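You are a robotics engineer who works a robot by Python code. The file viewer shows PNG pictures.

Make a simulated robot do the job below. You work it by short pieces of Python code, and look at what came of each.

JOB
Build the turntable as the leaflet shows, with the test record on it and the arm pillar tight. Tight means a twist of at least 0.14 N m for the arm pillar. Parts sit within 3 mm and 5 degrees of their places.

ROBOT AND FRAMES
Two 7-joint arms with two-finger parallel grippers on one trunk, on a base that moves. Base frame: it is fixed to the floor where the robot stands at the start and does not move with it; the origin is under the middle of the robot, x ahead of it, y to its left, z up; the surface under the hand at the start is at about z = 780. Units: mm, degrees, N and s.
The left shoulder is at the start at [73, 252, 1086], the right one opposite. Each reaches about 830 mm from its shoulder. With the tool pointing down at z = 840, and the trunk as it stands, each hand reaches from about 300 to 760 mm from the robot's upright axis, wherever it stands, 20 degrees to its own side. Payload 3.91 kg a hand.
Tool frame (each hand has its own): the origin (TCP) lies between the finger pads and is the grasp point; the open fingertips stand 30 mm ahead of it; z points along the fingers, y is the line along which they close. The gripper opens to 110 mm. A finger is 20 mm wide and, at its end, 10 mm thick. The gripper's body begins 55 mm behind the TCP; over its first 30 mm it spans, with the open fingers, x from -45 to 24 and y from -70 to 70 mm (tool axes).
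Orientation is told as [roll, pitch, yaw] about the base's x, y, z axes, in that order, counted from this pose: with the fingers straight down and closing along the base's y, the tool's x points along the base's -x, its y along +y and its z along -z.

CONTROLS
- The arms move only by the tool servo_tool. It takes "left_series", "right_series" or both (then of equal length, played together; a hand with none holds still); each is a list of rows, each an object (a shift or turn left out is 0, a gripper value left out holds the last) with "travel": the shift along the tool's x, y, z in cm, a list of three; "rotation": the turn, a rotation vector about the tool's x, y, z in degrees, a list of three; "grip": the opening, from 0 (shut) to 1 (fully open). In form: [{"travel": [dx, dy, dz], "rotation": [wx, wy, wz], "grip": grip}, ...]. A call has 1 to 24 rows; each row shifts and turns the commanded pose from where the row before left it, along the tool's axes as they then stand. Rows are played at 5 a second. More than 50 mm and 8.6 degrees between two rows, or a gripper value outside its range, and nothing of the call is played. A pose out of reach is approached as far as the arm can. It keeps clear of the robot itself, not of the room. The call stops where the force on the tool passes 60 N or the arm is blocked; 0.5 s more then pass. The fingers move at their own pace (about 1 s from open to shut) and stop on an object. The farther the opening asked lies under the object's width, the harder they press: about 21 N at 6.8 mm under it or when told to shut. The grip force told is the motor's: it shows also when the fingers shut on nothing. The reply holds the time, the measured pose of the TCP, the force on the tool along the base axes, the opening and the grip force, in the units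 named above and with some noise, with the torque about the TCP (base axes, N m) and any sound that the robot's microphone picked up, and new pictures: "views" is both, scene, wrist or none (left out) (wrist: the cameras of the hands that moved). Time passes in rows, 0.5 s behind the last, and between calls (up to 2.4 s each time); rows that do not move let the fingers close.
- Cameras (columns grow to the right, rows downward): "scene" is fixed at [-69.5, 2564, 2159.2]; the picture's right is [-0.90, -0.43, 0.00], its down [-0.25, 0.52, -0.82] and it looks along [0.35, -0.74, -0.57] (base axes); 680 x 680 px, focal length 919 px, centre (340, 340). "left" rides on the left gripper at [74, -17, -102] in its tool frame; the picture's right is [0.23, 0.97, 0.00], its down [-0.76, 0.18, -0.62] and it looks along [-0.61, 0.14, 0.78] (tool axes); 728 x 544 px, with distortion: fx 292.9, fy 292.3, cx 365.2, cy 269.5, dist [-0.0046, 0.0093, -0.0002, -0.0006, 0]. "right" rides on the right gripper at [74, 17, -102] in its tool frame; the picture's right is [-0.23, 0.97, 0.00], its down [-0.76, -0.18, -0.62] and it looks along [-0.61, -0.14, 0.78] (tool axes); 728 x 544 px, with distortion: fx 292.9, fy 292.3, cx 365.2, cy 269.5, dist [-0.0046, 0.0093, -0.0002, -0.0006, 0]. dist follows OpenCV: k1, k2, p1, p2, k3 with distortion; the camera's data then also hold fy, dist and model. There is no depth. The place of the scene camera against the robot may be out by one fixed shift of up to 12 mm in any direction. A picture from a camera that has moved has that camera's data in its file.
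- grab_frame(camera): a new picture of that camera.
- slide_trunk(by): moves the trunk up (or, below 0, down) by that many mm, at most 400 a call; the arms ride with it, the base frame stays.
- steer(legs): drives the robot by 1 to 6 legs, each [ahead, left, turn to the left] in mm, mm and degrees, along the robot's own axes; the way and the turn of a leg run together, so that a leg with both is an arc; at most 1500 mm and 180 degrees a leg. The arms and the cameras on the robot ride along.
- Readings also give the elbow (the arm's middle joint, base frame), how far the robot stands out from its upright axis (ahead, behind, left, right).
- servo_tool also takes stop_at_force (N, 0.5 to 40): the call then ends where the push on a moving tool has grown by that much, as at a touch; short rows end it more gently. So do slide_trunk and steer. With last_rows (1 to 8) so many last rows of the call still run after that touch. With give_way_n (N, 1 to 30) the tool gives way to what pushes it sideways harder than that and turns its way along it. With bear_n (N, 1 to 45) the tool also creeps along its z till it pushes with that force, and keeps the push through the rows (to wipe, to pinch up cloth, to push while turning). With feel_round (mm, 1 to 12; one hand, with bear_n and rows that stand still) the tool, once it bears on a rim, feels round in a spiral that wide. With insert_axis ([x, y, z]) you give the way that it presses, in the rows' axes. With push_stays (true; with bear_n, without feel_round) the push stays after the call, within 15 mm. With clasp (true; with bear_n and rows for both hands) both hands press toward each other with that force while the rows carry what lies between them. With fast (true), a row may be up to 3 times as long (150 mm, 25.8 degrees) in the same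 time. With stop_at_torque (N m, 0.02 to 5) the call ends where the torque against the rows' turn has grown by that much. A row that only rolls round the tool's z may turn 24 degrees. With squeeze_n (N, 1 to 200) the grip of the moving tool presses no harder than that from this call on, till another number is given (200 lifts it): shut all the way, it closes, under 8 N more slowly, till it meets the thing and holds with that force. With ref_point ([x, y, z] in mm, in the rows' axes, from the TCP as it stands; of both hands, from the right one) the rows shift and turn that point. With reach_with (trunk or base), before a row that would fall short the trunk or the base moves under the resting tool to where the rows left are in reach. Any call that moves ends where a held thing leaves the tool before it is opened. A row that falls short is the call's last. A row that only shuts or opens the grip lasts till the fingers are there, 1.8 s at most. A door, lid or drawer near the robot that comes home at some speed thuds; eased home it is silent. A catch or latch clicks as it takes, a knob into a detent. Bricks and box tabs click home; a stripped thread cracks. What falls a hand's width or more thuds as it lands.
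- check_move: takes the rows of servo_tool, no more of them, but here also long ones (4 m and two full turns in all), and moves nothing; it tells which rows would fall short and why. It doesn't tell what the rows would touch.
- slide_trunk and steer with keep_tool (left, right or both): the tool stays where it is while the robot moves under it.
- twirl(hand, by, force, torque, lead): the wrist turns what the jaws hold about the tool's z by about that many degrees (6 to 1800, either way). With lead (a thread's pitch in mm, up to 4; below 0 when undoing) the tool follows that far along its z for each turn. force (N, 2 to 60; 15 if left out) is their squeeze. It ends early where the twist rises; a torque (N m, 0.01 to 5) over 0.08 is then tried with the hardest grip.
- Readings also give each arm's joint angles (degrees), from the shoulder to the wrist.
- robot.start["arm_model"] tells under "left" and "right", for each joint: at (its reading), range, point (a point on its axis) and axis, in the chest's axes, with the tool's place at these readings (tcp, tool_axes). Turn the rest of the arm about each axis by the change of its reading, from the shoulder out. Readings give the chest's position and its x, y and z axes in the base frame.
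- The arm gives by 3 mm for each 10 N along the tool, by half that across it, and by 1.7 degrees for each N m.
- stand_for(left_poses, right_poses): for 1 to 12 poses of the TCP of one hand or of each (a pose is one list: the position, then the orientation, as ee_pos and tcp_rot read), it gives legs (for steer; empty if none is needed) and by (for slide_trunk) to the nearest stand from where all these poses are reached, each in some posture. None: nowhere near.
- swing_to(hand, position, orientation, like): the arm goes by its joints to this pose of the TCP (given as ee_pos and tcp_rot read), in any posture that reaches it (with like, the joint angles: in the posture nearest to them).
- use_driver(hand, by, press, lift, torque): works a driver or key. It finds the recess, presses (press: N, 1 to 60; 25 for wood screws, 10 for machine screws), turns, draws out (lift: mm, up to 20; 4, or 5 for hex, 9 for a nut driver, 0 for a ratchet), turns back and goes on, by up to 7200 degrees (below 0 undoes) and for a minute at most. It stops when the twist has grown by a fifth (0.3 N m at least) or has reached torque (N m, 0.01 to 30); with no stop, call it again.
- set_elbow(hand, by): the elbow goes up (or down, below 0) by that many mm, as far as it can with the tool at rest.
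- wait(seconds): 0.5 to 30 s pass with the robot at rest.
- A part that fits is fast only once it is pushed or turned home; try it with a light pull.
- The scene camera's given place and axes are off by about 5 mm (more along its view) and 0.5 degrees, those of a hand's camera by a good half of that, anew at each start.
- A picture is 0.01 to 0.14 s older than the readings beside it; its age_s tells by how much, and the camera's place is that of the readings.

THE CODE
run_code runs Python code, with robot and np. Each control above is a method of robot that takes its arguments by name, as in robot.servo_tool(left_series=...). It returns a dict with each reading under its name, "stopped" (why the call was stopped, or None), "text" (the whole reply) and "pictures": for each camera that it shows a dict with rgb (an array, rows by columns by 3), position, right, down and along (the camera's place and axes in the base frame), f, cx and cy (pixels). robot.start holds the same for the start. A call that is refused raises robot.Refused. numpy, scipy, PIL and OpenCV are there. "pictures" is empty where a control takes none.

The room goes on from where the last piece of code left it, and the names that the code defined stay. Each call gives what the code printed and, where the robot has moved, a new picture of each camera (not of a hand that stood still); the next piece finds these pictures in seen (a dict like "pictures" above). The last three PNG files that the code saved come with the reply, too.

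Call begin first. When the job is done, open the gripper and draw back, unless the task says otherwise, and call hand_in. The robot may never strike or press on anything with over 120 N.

Request:
begin()

```text
The code runs in /workdir/runs/start0.
clock: 0.0
left_ee_pos: [399.3, 165.7, 1129.3]
left_tcp_rot: [-0.1, 0.1, 0.1]
left_ft_force: [-0.2, 0.2, -0.8]
left_ft_torque: [-0.02, -0.01, -0.01]
left_opening: 109.7
left_gripper_force: 0.1
left_joint angles: [141.4, 38.8, -71.6, 111.4, 118.4, -111.7, 81.0]
left_elbow: [328.2, 438.6, 1191.7]
right_ee_pos: [404.2, -154.4, 1092.4]
right_tcp_rot: [0.1, 0.0, 0.0]
right_ft_force: [0.9, 0.1, 0.9]
right_ft_torque: [0.0, 0.02, -0.01]
right_opening: 110.0
right_gripper_force: 0.0
right_joint angles: [129.1, 35.7, -63.2, 114.7, -68.9, 115.2, -94.6]
right_elbow: [353.6, -422.4, 1143.6]
trunk travel left (down, up): [-350.0, 164.0]
robot x, y, heading: [-2.6, 1.7, -0.2]
stands out: [454.0, 306.0, 510.0, 499.0]
chest position: [56.1, -0.2, 1097.1]
chest axes: [[0.8595, 0.0, -0.5112], [0.0, 1.0, 0.0], [0.5112, 0.0, 0.8595]]
at 0 s; pictures: scene, right, left
```

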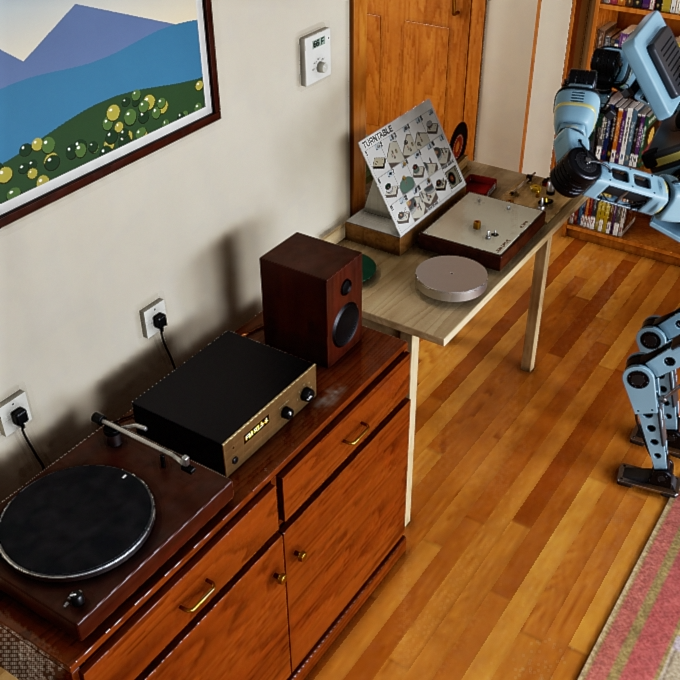

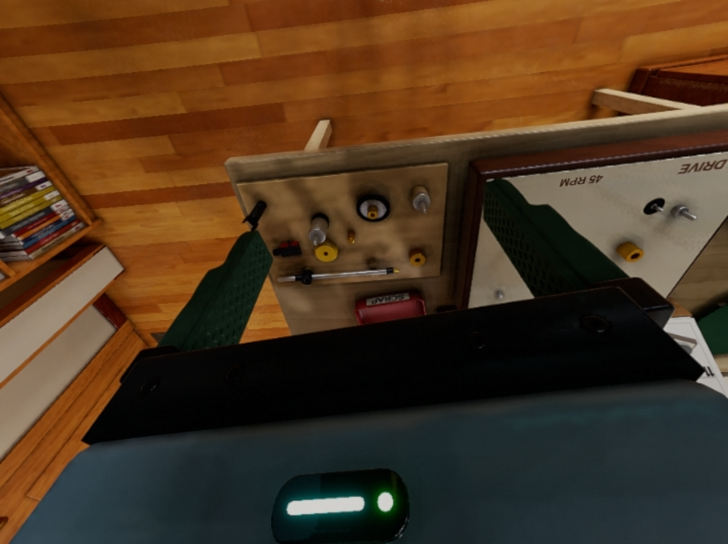

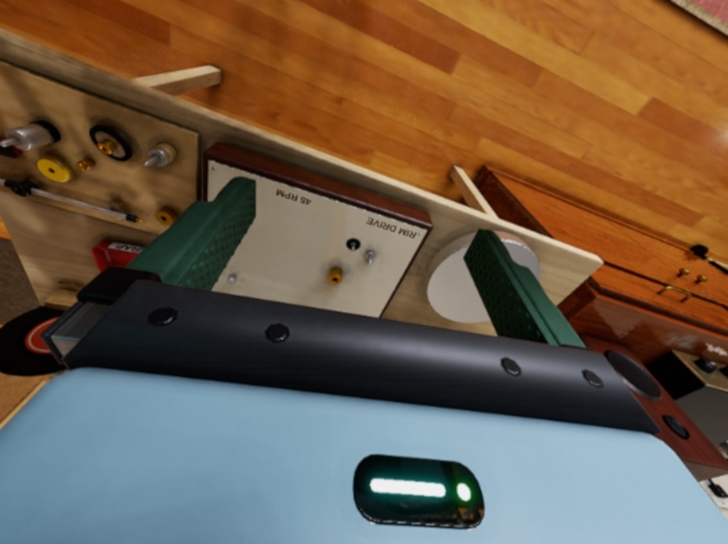

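```python
import numpy as np, cv2, json, os
from PIL import Image
print(os.getcwd())
for k,v in robot.start.items():
    if k not in('pictures',): print(k, ':', v if k!='text' else '')
for k,p in robot.start['pictures'].items():
    print(k,{a:(b if a!='rgb' else b.shape) for a,b in p.items()})
im=robot.start['pictures']['scene']['rgb']
Image.fromarray(im[80:360,320:620]).resize((1200,1120),Image.LANCZOS).save('a.png')
print([m for m in dir(robot) if not m.startswith('_')])
```

```text
/workdir/runs/start0
stopped : None
text : 
clock : 0.0
left_ee_pos : [399.3, 165.7, 1129.3]
left_tcp_rot : [-0.1, 0.1, 0.1]
left_ft_force : [-0.2, 0.2, -0.8]
left_ft_torque : [-0.02, -0.01, -0.01]
left_opening : 109.7
left_gripper_force : 0.1
left_joint angles : [141.4, 38.8, -71.6, 111.4, 118.4, -111.7, 81.0]
left_elbow : [328.2, 438.6, 1191.7]
right_ee_pos : [404.2, -154.4, 1092.4]
right_tcp_rot : [0.1, 0.0, 0.0]
right_ft_force : [0.9, 0.1, 0.9]
right_ft_torque : [0.0, 0.02, -0.01]
right_opening : 110.0
right_gripper_force : 0.0
right_joint angles : [129.1, 35.7, -63.2, 114.7, -68.9, 115.2, -94.6]
right_elbow : [353.6, -422.4, 1143.6]
trunk travel left (down, up) : [-350.0, 164.0]
robot x, y, heading : [-2.6, 1.7, -0.2]
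stands out : [454.0, 306.0, 510.0, 499.0]
chest position : [56.1, -0.2, 1097.1]
chest axes : [[0.8595, 0.0, -0.5112], [0.0, 1.0, 0.0], [0.5112, 0.0, 0.8595]]
arm_model : {'left': {'at': [141.43, 38.75, -71.55, 111.45, 118.36, -111.67, 81.03], 'range': [[-66.0, 170.0], [-23.0, 147.0], [-147.0, 147.0], [2.0, 144.0], [-164.0, 164.0], [-115.0, 115.0], [-172.0, 172.0]], 'point': [[20.0, 182.0, 0.0], [20.0, 252.0, 0.0], [68.5, 314.5, 60.9], [185.5, 438.1, 222.8], [194.2, 357.3, 285.7], [180.9, 165.6, 367.7], [209.0, 165.6, 320.5]], 'axis': [[0.0, -1.0, 0.0], [-0.7819, 0.0, 0.6234], [-0.4862, -0.6259, -0.6098], [0.8652, -0.2468, -0.4365], [0.0635, 0.9174, -0.3928], [-0.8487, -0.1574, -0.5049], [-0.5114, 0.0008, 0.8594]], 'slides': [False, False, False, False, False, False, False], 'tcp': [278.1, 165.5, 204.4], 'tool_axes': [[-0.8594, -0.0016, -0.5114], [-0.0009, 1.0, -0.0015], [0.5114, -0.0008, -0.8594]]}, 'right': {'at': [129.11, 35.7, -63.15, 114.73, -68.89, 115.16, -94.56], 'range': [[-66.0, 170.0], [-23.0, 147.0], [-147.0, 147.0], [2.0, 144.0], [-164.0, 164.0], [-115.0, 115.0], [-172.0, 172.0]], 'point': [[20.0, -182.0, 0.0], [20.0, -252.0, 0.0], [82.9, -310.3, 51.1], [233.3, -424.4, 190.8], [236.7, -342.6, 252.9], [204.2, -154.1, 336.9], [232.3, -154.1, 289.6]], 'axis': [[0.0, -1.0, 0.0], [0.6308, 0.0, -0.776], [0.6302, -0.5835, 0.5123], [-0.7673, -0.3668, 0.5261], [-0.1555, 0.9022, 0.4023], [-0.8568, 0.0795, -0.5095], [0.5111, 0.0001, -0.8595]], 'slides': [False, False, False, False, False, False, False], 'tcp': [301.3, -154.1, 173.6], 'tool_axes': [[-0.8595, 0.0, -0.5111], [-0.0001, 1.0, 0.0001], [0.5111, 0.0001, -0.8595]]}}
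scene {'position': array([ -69.5, 2564. , 2159.2]), 'right': array([-0.902 , -0.4318,  0.    ]), 'down': array([-0.2471,  0.5161, -0.8201]), 'along': array([ 0.3541, -0.7397, -0.5722]), 'f': 919.3, 'cx': 340.0, 'cy': 340.0, 'age_s': 0.122, 'rgb': (680, 680, 3)}
right {'position': array([ 330.9, -137.7, 1193. ]), 'right': array([2.256e-01, 9.742e-01, 4.000e-04]), 'down': array([ 0.762 , -0.1767,  0.623 ]), 'along': array([ 0.607 , -0.1402, -0.7823]), 'f': 292.9, 'cx': 365.2, 'cy': 269.5, 'fy': 292.3, 'dist': array([-0.0046,  0.0093, -0.0002, -0.0006,  0.    ]), 'model': 'radial', 'age_s': 0.126, 'rgb': (544, 728, 3)}
left {'position': array([ 326.2,  148.7, 1231.5]), 'right': array([-0.2296,  0.9733, -0.0012]), 'down': array([0.76  , 0.1801, 0.6244]), 'along': array([ 0.608 ,  0.1424, -0.781 ]), 'f': 292.9, 'cx': 365.2, 'cy': 269.5, 'fy': 292.3, 'dist': array([-0.0046,  0.0093, -0.0002, -0.0006,  0.    ]), 'model': 'radial', 'age_s': 0.12, 'rgb': (544, 728, 3)}
['Refused', 'start']
at 0 s; pictures: a.png
```

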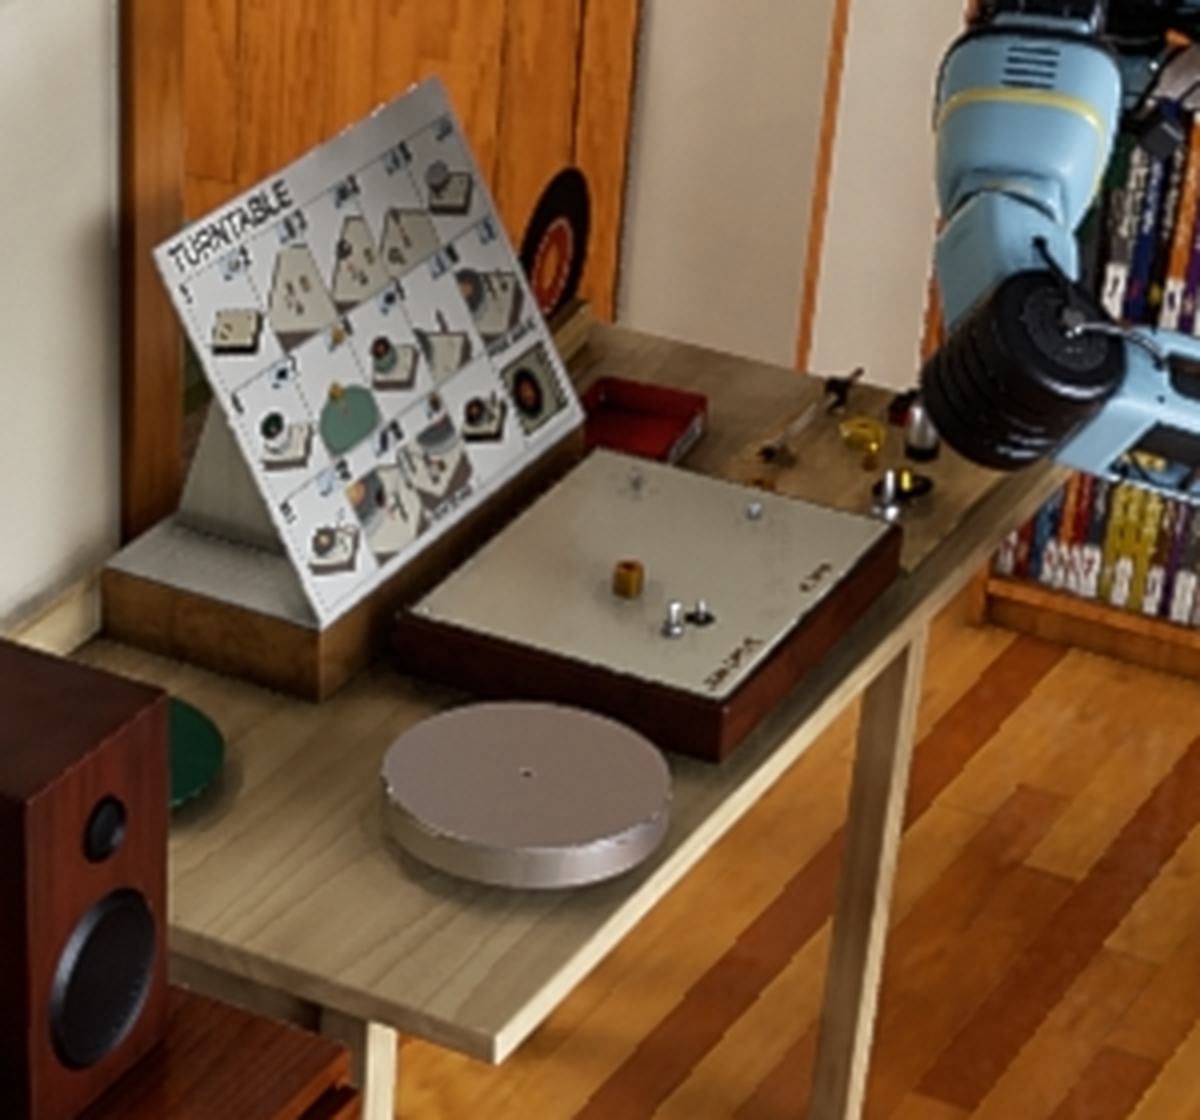

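```python
from scipy.spatial.transform import Rotation as Rot
R0=np.diag([-1.,1,-1])
def rpy2R(r): return Rot.from_euler('xyz',r,degrees=True).as_matrix()@R0
def R2rpy(R): return Rot.from_matrix(R@R0.T).as_euler('xyz',degrees=True)
def ray(p,u,v):
    if 'dist' in p and p.get('dist') is not None:
        K=np.array([[p['f'],0,p['cx']],[0,p['fy'],p['cy']],[0,0,1]])
        x,y=cv2.undistortPoints(np.array([[[u,v]]],float),K,np.array(p['dist']))[0,0]
    else:
        x=(u-p['cx'])/p['f']; y=(v-p['cy'])/p['f']
    d=x*np.array(p['right'])+y*np.array(p['down'])+np.array(p['along'])
    return np.array(p['position'],float), d/np.linalg.norm(d)
def onz(p,u,v,z):
    o,d=ray(p,u,v); return o+d*(z-o[2])/d[2]
def proj(p,P):
    P=np.atleast_2d(np.array(P,float))-np.array(p['position'])
    X=np.stack([P@p['right'],P@p['down'],P@p['along']],1)
    x=X[:,0]/X[:,2]; y=X[:,1]/X[:,2]
    if p.get('dist') is not None:
        k1,k2,p1,p2,k3=p['dist']; r2=x*x+y*y; q=1+k1*r2+k2*r2*r2+k3*r2**3
        x,y=x*q+2*p1*x*y+p2*(r2+2*x*x), y*q+p1*(r2+2*y*y)+2*p2*x*y
    return np.stack([p['f']*x+p['cx'],p.get('fy',p['f'])*y+p['cy']],1).squeeze()
def tri(obs):
    A=np.zeros((3,3));b=np.zeros(3);rs=[]
    for p,u,v in obs:
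        o,d=ray(p,u,v);M=np.eye(3)-np.outer(d,d);A+=M;b+=M@o;rs.append((o,M))
    X=np.linalg.solve(A,b)
    return X,[round(float(np.linalg.norm(M@(X-o))),2) for o,M in rs]
np.set_printoptions(precision=2,suppress=True)
S=robot.start['pictures']['scene'];PL=robot.start['pictures']['left'];PR=robot.start['pictures']['right']
def sc(u,v): return (320+u/4-0.375,80+v/4-0.375)
for n,(u,v,z) in dict(tblcorner=(497,1035,780),plinthFL=(720,762,780),plinthFR=(900,570,780),platter=(527,773,810),standFL=(323,700,780),standBL=(103,637,780),matedge=(225,760,790),scrap=(700,460,780),rec=(585,330,800)).items():
    print(n,onz(S,*sc(u,v),z))
print('bearing',tri([(S,*sc(628,566)),(PL,336,277),(PR,634,255)]))
print('plinth FL top',tri([(S,*sc(722,703)),(PL,430,227)]))
print('plinth FR top',tri([(S,*sc(898,522)),(PL,207,157),(PR,484,177)]))
print('tbl corner',tri([(S,*sc(497,1035)),(PL,603,261)]))
print(onz(PR,226,163,780))
```

```text
tblcorner [540.94 656.43 780.  ]
plinthFL [515.49 254.16 780.  ]
plinthFR [476.84 -99.61 780.  ]
platter [622.76 378.98 810.  ]
standFL [814.15 295.2  780.  ]
standBL [1006.44  277.68  780.  ]
matedge [838.47 424.38 790.  ]
scrap [ 683.07 -222.2   780.  ]
rec [ 845.59 -389.89  800.  ]
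bearing (array([629.83, 165.67, 874.62]), [4.94, 6.35, 7.19])
plinth FL top (array([514.09, 291.9 , 853.04]), [5.28, 5.28])
plinth FR top (array([481.31, -25.6 , 857.28]), [12.6, 10.45, 8.23])
tbl corner (array([543.19, 662.52, 786.47]), [4.68, 4.68])
[ 421.88 -358.04  780.  ]
at 0 s; pictures: none, as the robot has not moved
```

```python
ST=dict(robot.start)
def upd(r):
    for k,v in r.items():
        if k not in('pictures','text'): ST[k]=v
    ST['text']=r.get('text')
    return r
def pose(h): return np.array(ST[h+'_ee_pos'],float), rpy2R(ST[h+'_tcp_rot'])
def mkrows(p0,Ra,p1,Rb,grip=None,step=40,astep=8,n=None):
    rv=Rot.from_matrix(Ra.T@Rb).as_rotvec()
    if n is None: n=int(max(1,np.ceil(np.linalg.norm(p1-p0)/step),np.ceil(np.degrees(np.linalg.norm(rv))/astep)))
    rows=[];R=Ra.copy();d=(p1-p0)/n
    for i in range(n):
        row={'travel':[float(a) for a in R.T@d/10],'rotation':[float(a) for a in np.degrees(rv/n)]}
        if grip is not None: row['grip']=float(grip)
        rows.append(row);R=R@Rot.from_rotvec(rv/n).as_matrix()
    return rows
def status(h=None):
    for hh in ([h] if h else ['left','right']):
        print(hh,'pos',ST[hh+'_ee_pos'],'rot',ST[hh+'_tcp_rot'],'F',ST[hh+'_ft_force'],'T',ST[hh+'_ft_torque'],'open',ST[hh+'_opening'],'gf',ST[hh+'_gripper_force'],'stop',ST.get('stopped'),'t',ST['clock'])
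def servo(h,rows,**kw):
    r=upd(robot.servo_tool(**{h+'_series':rows},**kw))
    return r
def move(h,p=None,rot=None,grip=None,step=40,astep=8,quiet=False,**kw):
    p0,Ra=pose(h)
    p1=p0 if p is None else np.array(p,float)
    Rb=Ra if rot is None else (rot if np.shape(rot)==(3,3) else rpy2R(rot))
    rows=mkrows(p0,Ra,p1,Rb,grip,step,astep)
    for i in range(0,len(rows),24):
        r=servo(h,rows[i:i+24],**kw)
        if r['stopped']: print('STOPPED',r['stopped']);break
    if not quiet: status(h)
    return r
def chk(h,p,rot):
    p0,Ra=pose(h);Rb=rot if np.shape(rot)==(3,3) else rpy2R(rot)
    rows=mkrows(p0,Ra,np.array(p,float),Rb,n=8)
    r=robot.check_move(**{h+'_series':rows});print(r['text']);return r
PICS={}
def snap(h,name=None):
    r=robot.grab_frame(camera=h);p=r['pictures'][h]
    if name: PICS[name]=p
    return p
def crop(p,u0,v0,u1,v1,s=4,fn='a.png',grid=0,gamma=1.0):
    u0,v0,u1,v1=map(int,(u0,v0,u1,v1));u0=max(u0,0);v0=max(v0,0)
    a=p['rgb'][v0:v1,u0:u1]
    if gamma!=1: a=(255*(a/255.)**gamma).astype(np.uint8)
    a=cv2.resize(a,None,fx=s,fy=s,interpolation=cv2.INTER_CUBIC)
    if grid:
        a=a.copy()
        for u in range((u0//grid+1)*grid,u1,grid):
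            x=int((u-u0+.5)*s);cv2.line(a,(x,0),(x,8),(255,255,0),1);cv2.putText(a,str(u),(x-12,20),0,0.4,(255,255,0),1)
        for v in range((v0//grid+1)*grid,v1,grid):
            y=int((v-v0+.5)*s);cv2.line(a,(0,y),(8,y),(255,255,0),1);cv2.putText(a,str(v),(10,y+4),0,0.4,(255,255,0),1)
    if fn: Image.fromarray(a).save(fn)
    return a
chk('left',[520,150,1130],[0,-35,0])
r=move('left',[520,150,1130],[0,-35,0])
print(r['text'])
```

```text
every row is in reach
left pos [521.7, 149.3, 1131.2] rot [0.3, -35.0, -0.6] F [0.6, -0.1, 0.5] T [0.01, -0.04, -0.02] open 109.7 gf 0.1 stop None t 1.5
clock: 1.5
left_ee_pos: [521.7, 149.3, 1131.2]
left_tcp_rot: [0.3, -35.0, -0.6]
left_ft_force: [0.6, -0.1, 0.5]
left_ft_torque: [0.01, -0.04, -0.02]
left_opening: 109.7
left_gripper_force: 0.1
left_joint angles: [145.8, 38.3, -82.9, 112.2, 83.1, -93.8, 72.8]
left_elbow: [325.0, 435.7, 1206.5]
right_ee_pos: [404.3, -154.5, 1092.5]
right_tcp_rot: [0.1, 0.0, 0.0]
right_ft_force: [-0.1, 0.0, 0.4]
right_ft_torque: [-0.01, 0.0, 0.0]
right_opening: 110.0
right_gripper_force: 0.0
right_joint angles: [129.3, 35.6, -63.1, 114.6, -68.8, 115.3, -94.5]
right_elbow: [353.6, -422.4, 1143.6]
left joints allow a turn about the tool's z of: [240.0, -100.0]
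trunk travel left (down, up): [-350.0, 164.0]
robot x, y, heading: [-2.6, 1.7, -0.2]
stands out: [546.0, 306.0, 501.0, 498.0]
chest position: [57.1, 0.9, 1095.3]
chest axes: [[0.8588, 0.0001, -0.5124], [0.0, 1.0, 0.0001], [0.5124, -0.0001, 0.8588]]
at 2 s; pictures: scene, left
```

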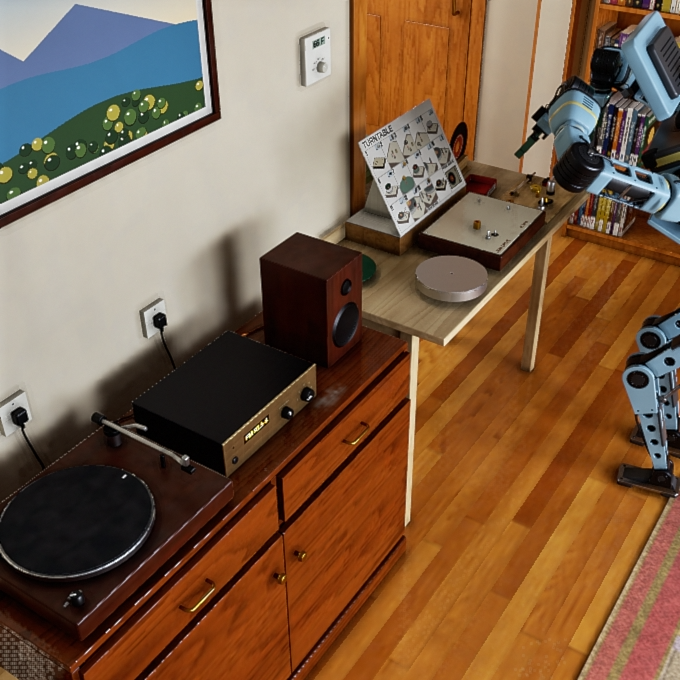

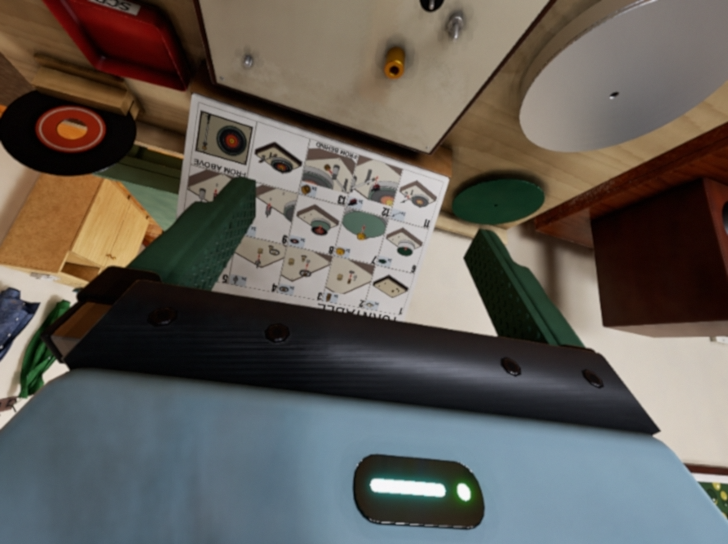

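```python
L1=seen['left'];PICS['L1']=L1
print('BR',tri([(S,*sc(583,420)),(L1,192,94)]))
print('BL',tri([(S,*sc(322,625)),(L1,449,178)]))
print('bearing',tri([(PL,336,277),(L1,395,70),(PR,634,255)]))
print('plinth BL',tri([(S,*sc(410,608)),(L1,428,152)]))
print('platter hole',tri([(S,*sc(527,773)),(L1,614,96)]))
print('mat hole',onz(L1,498,203,800))
print('record hole',tri([(S,*sc(556,260)),(L1,70,128)]))
a=crop(L1,150,60,480,340,4,None);Image.fromarray(a[::-1,::-1]).save('a.png')
```

```text
BR (array([743.59, -73.16, 869.78]), [1.59, 1.59])
BL (array([809.12, 317.85, 857.08]), [0.78, 0.78])
bearing (array([645.77, 173.29, 859.86]), [2.71, 0.51, 2.41])
plinth BL (array([762.13, 260.51, 854.88]), [1.3, 1.3])
platter hole (array([612.06, 428.08, 843.5 ]), [5.8, 5.8])
mat hole [930.35 491.79 800.  ]
record hole (array([ 836.91, -266.13,  908.84]), [5.89, 5.89])
at 2 s; pictures: a.png
```

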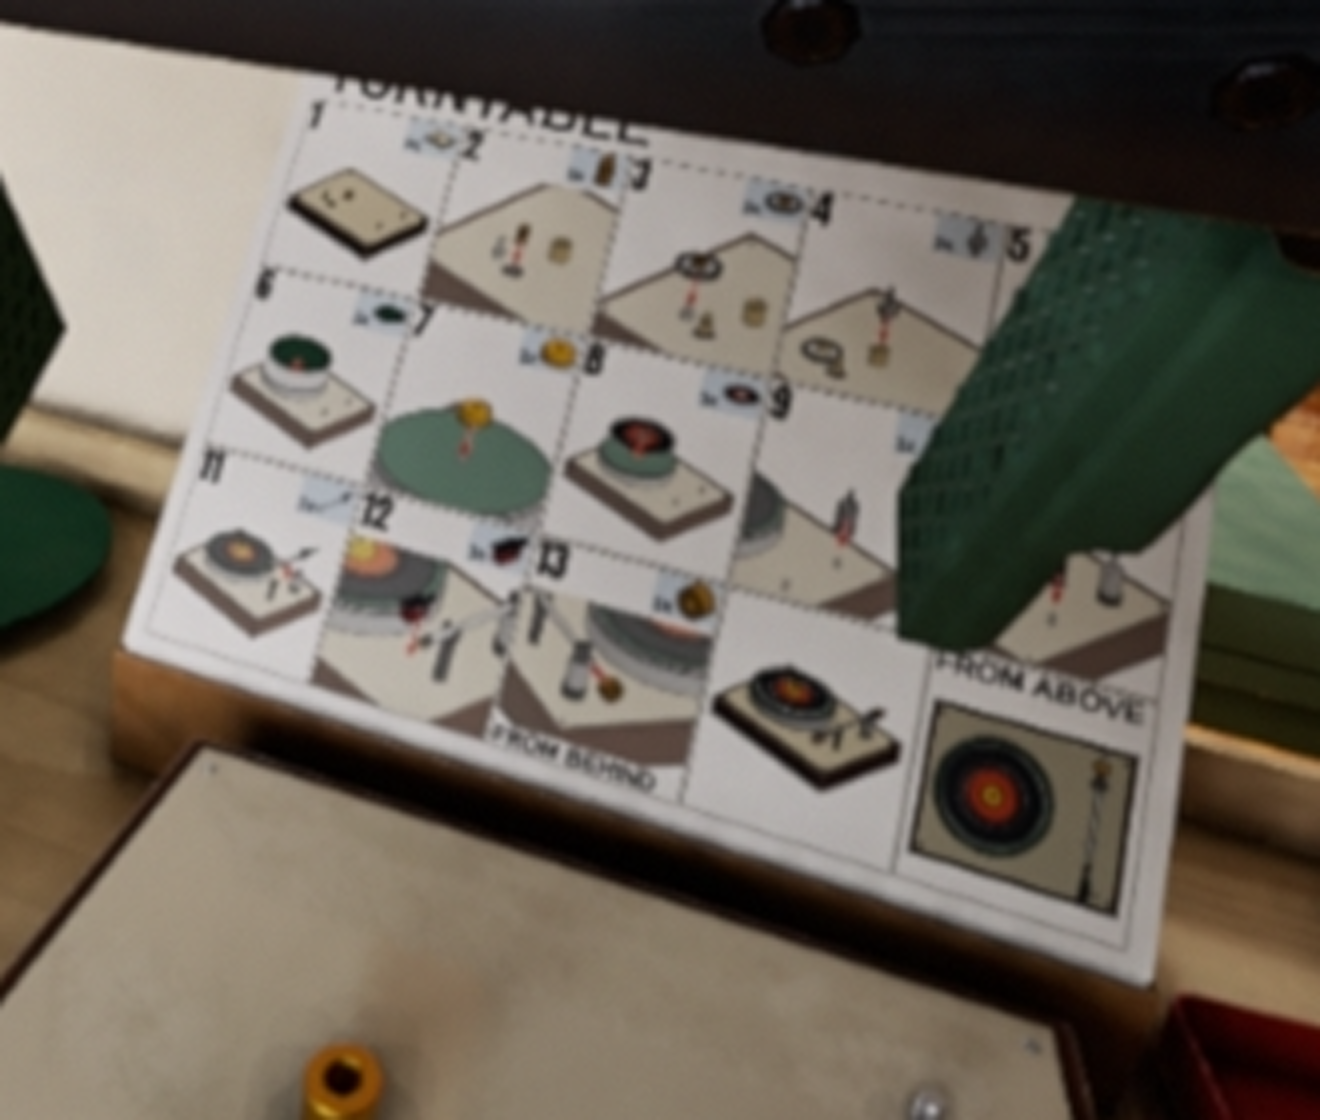

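```python
print('p1 corner',tri([(S,*sc(172,280)),(L1,480-322/4,340-100/4)]))
print('p6 corner',tri([(S,*sc(222,392)),(L1,480-265/4,340-265/4)]))
chk('left',[690,170,1080],[0,-38,-8])
r=move('left',[690,170,1080],[0,-38,-8])
L2=snap('left','L2')
```

```text
p1 corner (array([ 946.16,  290.26, 1087.29]), [4.34, 4.34])
p6 corner (array([ 901.35,  297.68, 1013.2 ]), [2.96, 2.96])
every row is in reach
left pos [689.1, 170.3, 1079.0] rot [-0.2, -37.8, -7.3] F [0.7, -0.5, -0.2] T [-0.02, 0.0, 0.02] open 109.7 gf 0.0 stop None t 3.0
at 3 s; pictures: scene, left
```

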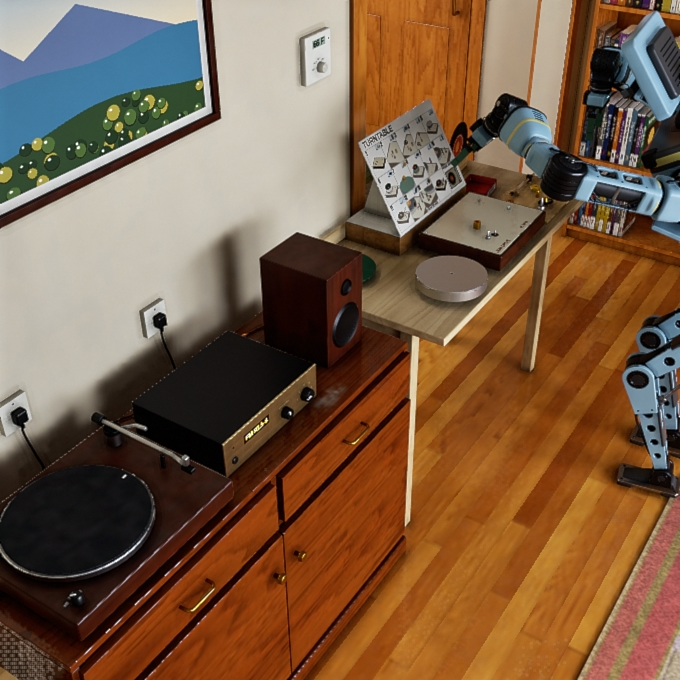

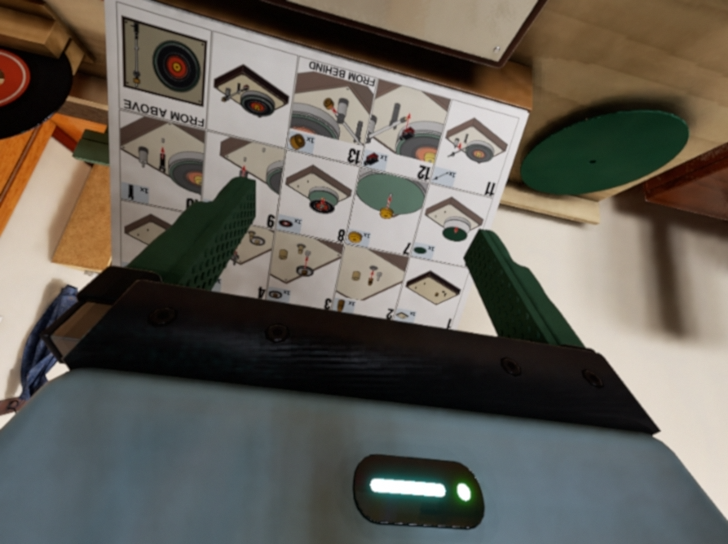

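```python
crop(L1,170,80,470,330,4,'a.png',grid=20);crop(L2,90,0,550,330,3,'b.png',grid=20)
```

```text
at 3 s; pictures: a.png, b.png
```

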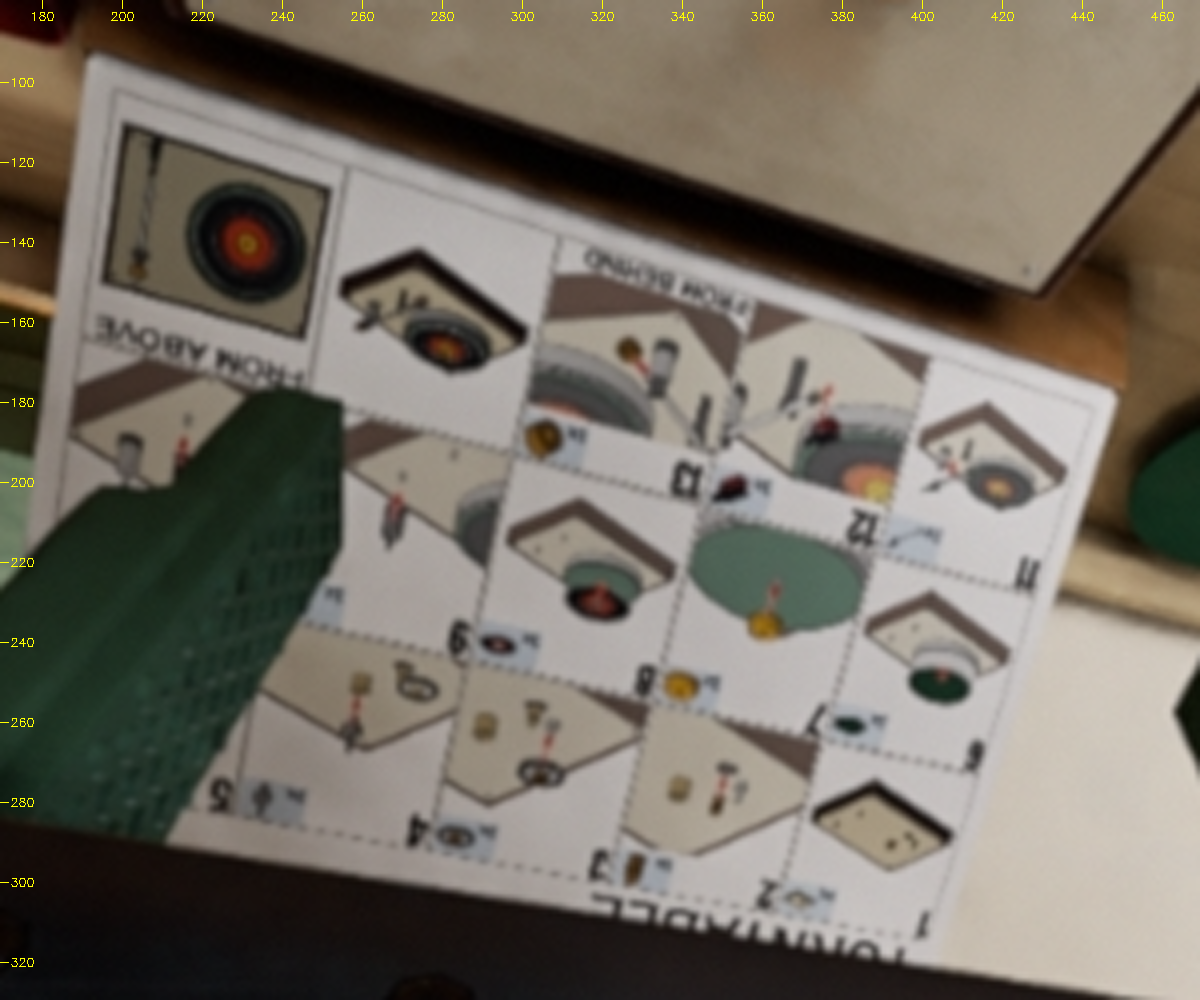

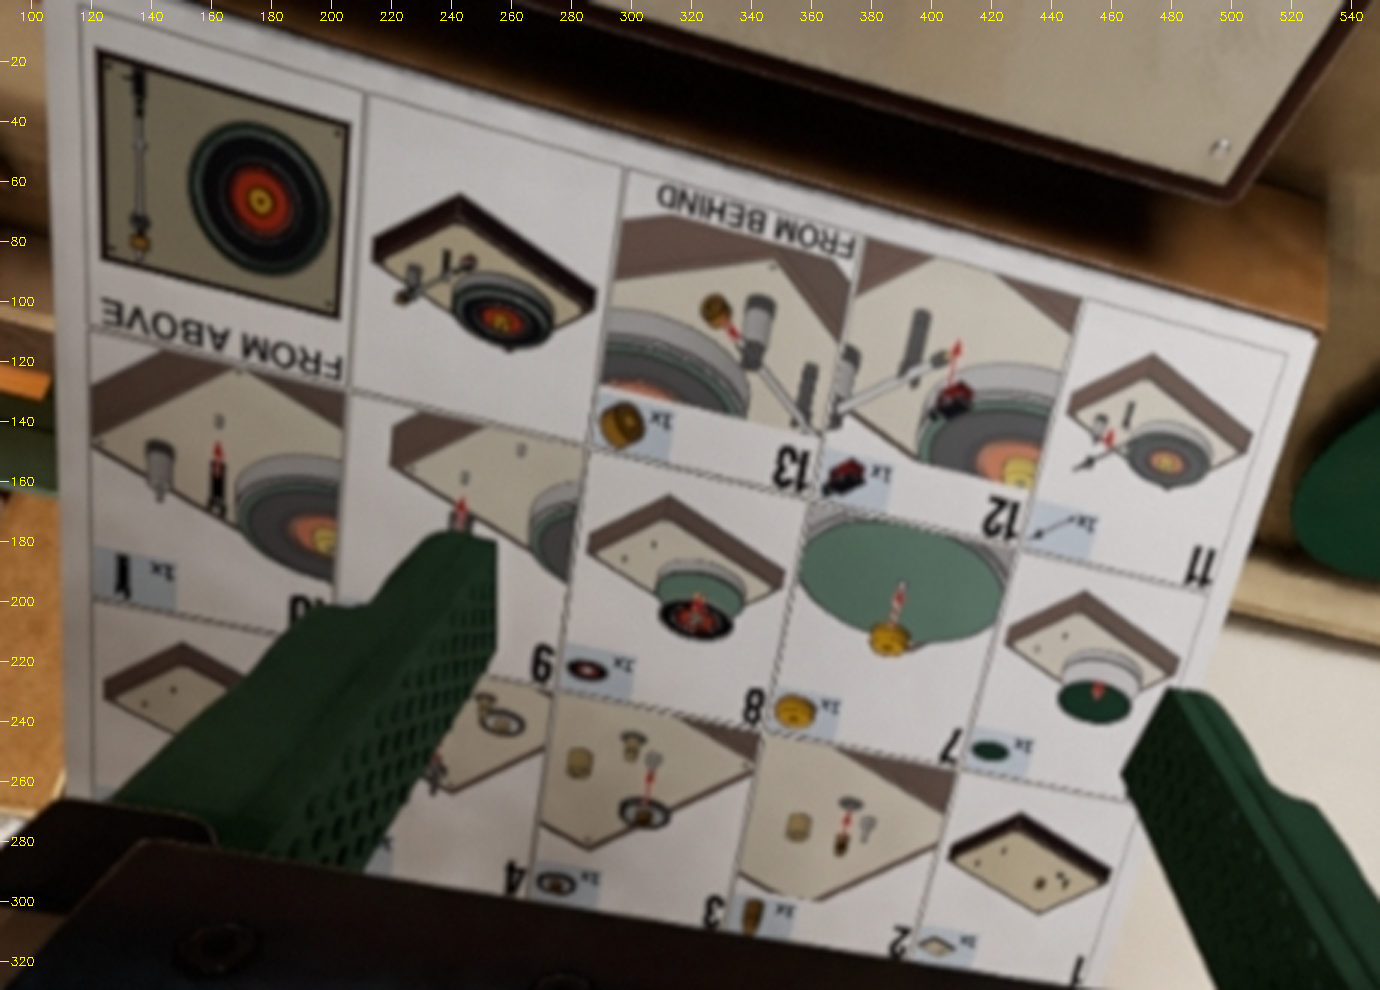

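```python
def z1(u,v): return (170+u/4-.375,80+v/4-.375)
def z2(u,v): return (90+u/3-.333,v/3-.333)
prs=[((1117,392),(1318,335)),((1093,406),(1286,353)),((124,123),(97,49)),((332,187),(351,125)),((104,283),(101,259)),((304,339),(340,318)),((560,238),(626,169)),((812,737),(958,770)),((932,355),(1083,298)),((489,806),(590,851)),((890,871),(1039,914))]
pts=[]
for a,b in prs:
    X,e=tri([(L1,*z1(*a)),(L2,*z2(*b))]);pts.append(X);print(X,e)
pts=np.array(pts);c=pts.mean(0);n=np.linalg.svd(pts-c)[2][2];n*=-np.sign(n[0]);print(n,(pts-c)@n)
LN=n;LU=np.cross([0,0,1],n);LU/=np.linalg.norm(LU);LV=np.cross(n,LU);LO=pts[0]-((pts[0]-c)@n)*n
print(LU,LV,LO)
def rect(p,a0,a1,b0,b1,s=4,O=None,U=None,V=None):
    O=LO if O is None else O;U=LU if U is None else U;V=LV if V is None else V
    A,B=np.meshgrid(np.arange(a0,a1,1/s),np.arange(b1,b0,-1/s))
    P=O+A.reshape(-1,1)*U+B.reshape(-1,1)*V
    uv=proj(p,P).reshape(A.shape+(2,)).astype(np.float32)
    return cv2.remap(p['rgb'],uv[...,0],uv[...,1],cv2.INTER_CUBIC)
Image.fromarray(rect(L2,-10,430,-10,310,3)).save('a.png')
```

```text
[833.22 328.19 838.76] [0.17, 0.17]
[834.71 317.36 847.73] [0.18, 0.18]
[783.08 -78.38 861.3 ] [0.04, 0.04]
[793.95  -8.36 859.35] [0.46, 0.46]
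[808.94 -80.43 911.5 ] [0.28, 0.28]
[821.17 -12.02 908.73] [0.02, 0.02]
[797.9   77.35 854.5 ] [0.1, 0.1]
[1059.82  248.16  953.53] [1.9, 1.9]
[823.42 237.28 849.24] [0.47, 0.47]
[ 915.51   83.57 1058.77] [0.1, 0.1]
[ 940.71  272.22 1052.54] [0.28, 0.28]
[-0.74  0.18  0.65] [  7.85  10.6  -13.97 -10.61  -0.94   0.59  -1.18 -99.87   5.45  45.33
  56.76]
[-0.24 -0.97  0.  ] [ 0.63 -0.15  0.76] [839.03 326.77 833.68]
at 3 s; pictures: a.png
```

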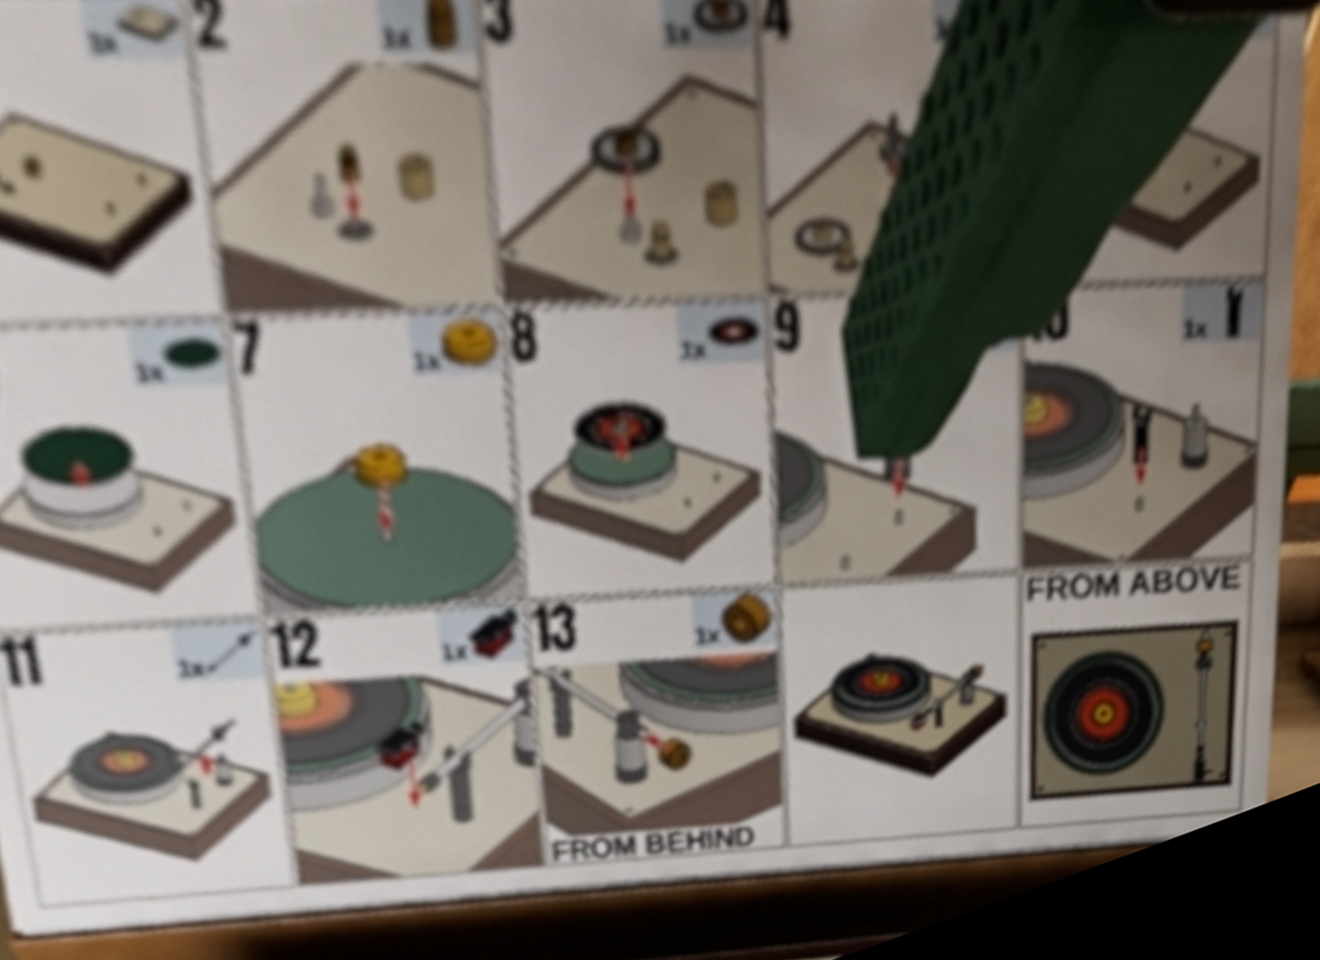

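```python
pp=np.delete(pts,7,0);c=pp.mean(0);n=np.linalg.svd(pp-c)[2][2];n*=-np.sign(n[0]);print(n,(pp-c)@n)
LN=n;LU=np.cross([0,0,1],n);LU/=np.linalg.norm(LU);LV=np.cross(n,LU);LO=pts[0]-((pts[0]-c)@n)*n
print(LU,LV,LO)
Image.fromarray(rect(L2,-10,450,-10,330,3)).save('a.png')
def lookpose(a,b,d):
    z=-LN; y=-LU; x=np.cross(y,z)
    R=np.stack([x,y,z],1)
    return LO+a*LU+b*LV+d*LN,R
for a,b in [(90,230),(330,230),(90,70),(330,70)]:
    p,R=lookpose(a,b,75);print(p,R2rpy(R));chk('left',p,R)
```

```text
[-0.87  0.13  0.48] [-1.39  0.19 -0.4  -1.59  0.86 -2.11  3.9   0.2   0.23  0.11]
[-0.15 -0.99  0.  ] [ 0.47 -0.07  0.88] [832.02 328.37 839.43]
[ 862.15  232.79 1077.3 ] [  0.   -61.44  -8.59]
every row is in reach
[ 826.31   -4.51 1077.3 ] [  0.   -61.44  -8.59]
every row is in reach
[786.53 244.22 936.76] [  0.   -61.44  -8.59]
every row is in reach
[750.68   6.91 936.76] [  0.   -61.44  -8.59]
every row is in reach
at 3 s; pictures: scene, a.png
```

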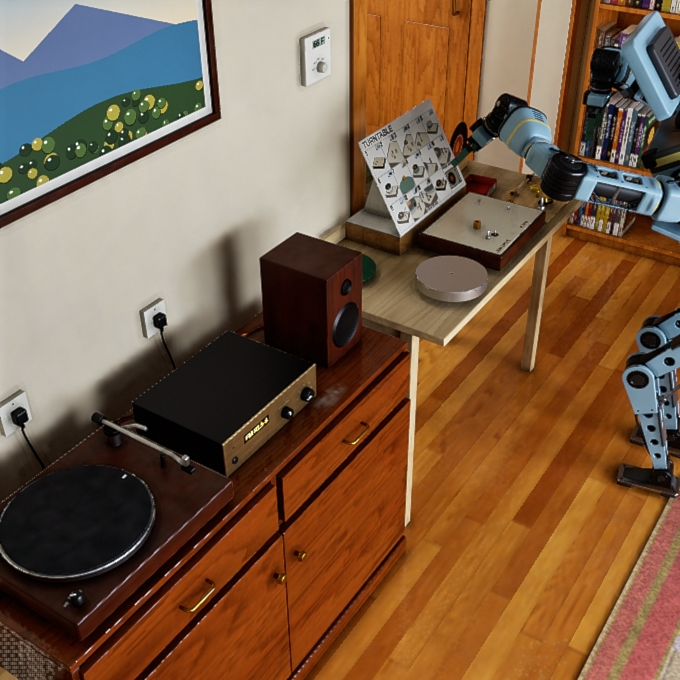

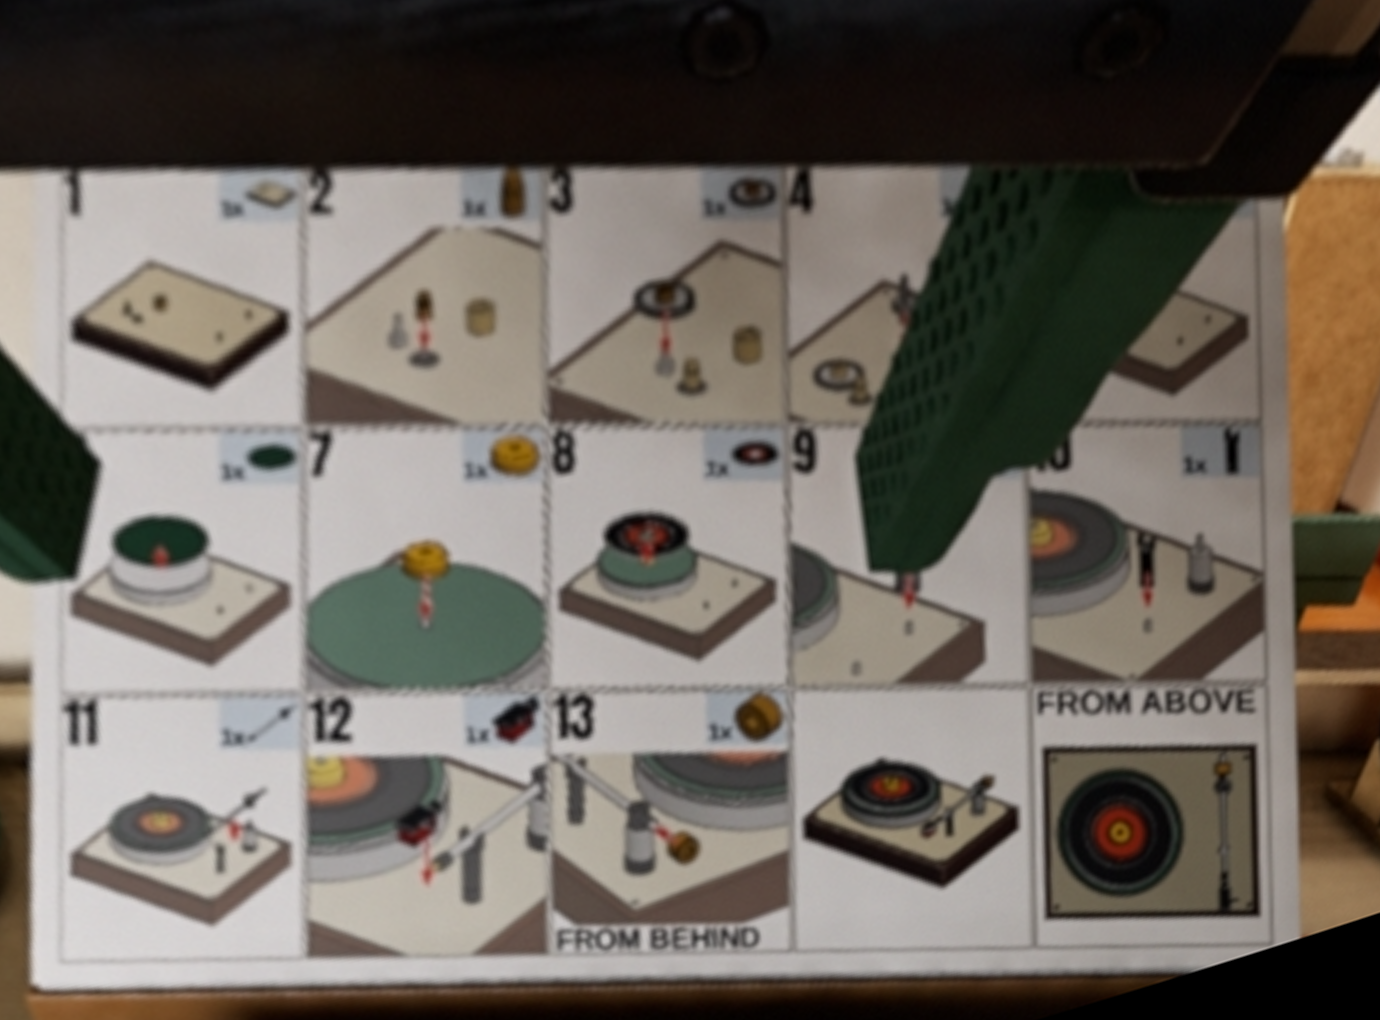

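```python
def avg(h,n=3,name=None):
    ps=[snap(h) for i in range(n)]
    p=dict(ps[-1]);p['rgb']=np.clip(np.mean([q['rgb'].astype(float) for q in ps],0)+.5,0,255).astype(np.uint8)
    for k in('position','right','down','along'): p[k]=np.mean([q[k] for q in ps],0)
    if name:PICS[name]=p
    return p
p,R=lookpose(120,255,110);move('left',p,R)
for i,a in enumerate([110,210,330]):
    p,R=lookpose(a,255,60);move('left',p,R,step=25)
    robot.wait(seconds=0.5)
    q=avg('left',3,'top%d'%i)
    Image.fromarray(rect(q,a-100,a+100,175,300,7)).save('abc'[i]+'.png')
```

```text
left pos [836.6, 205.1, 1118.2] rot [0.0, -61.7, -8.9] F [0.6, -0.5, 0.3] T [-0.01, 0.03, -0.01] open 109.7 gf 0.1 stop None t 4.5
left pos [871.6, 208.8, 1098.2] rot [0.0, -61.5, -8.5] F [-0.6, -0.7, 0.1] T [-0.01, 0.0, 0.02] open 109.7 gf 0.0 stop None t 5.6
left pos [869.5, 170.8, 1095.0] rot [-0.1, -61.4, -8.4] F [-0.6, 0.8, -0.3] T [0.03, 0.03, -0.02] open 109.7 gf 0.1 stop None t 7.1
left pos [861.8, 104.6, 1092.9] rot [0.1, -61.6, -8.4] F [0.1, -0.1, -0.2] T [-0.01, -0.02, 0.02] open 109.7 gf 0.0 stop None t 8.7
at 9 s; pictures: scene, left, a.png, b.png, c.png
```

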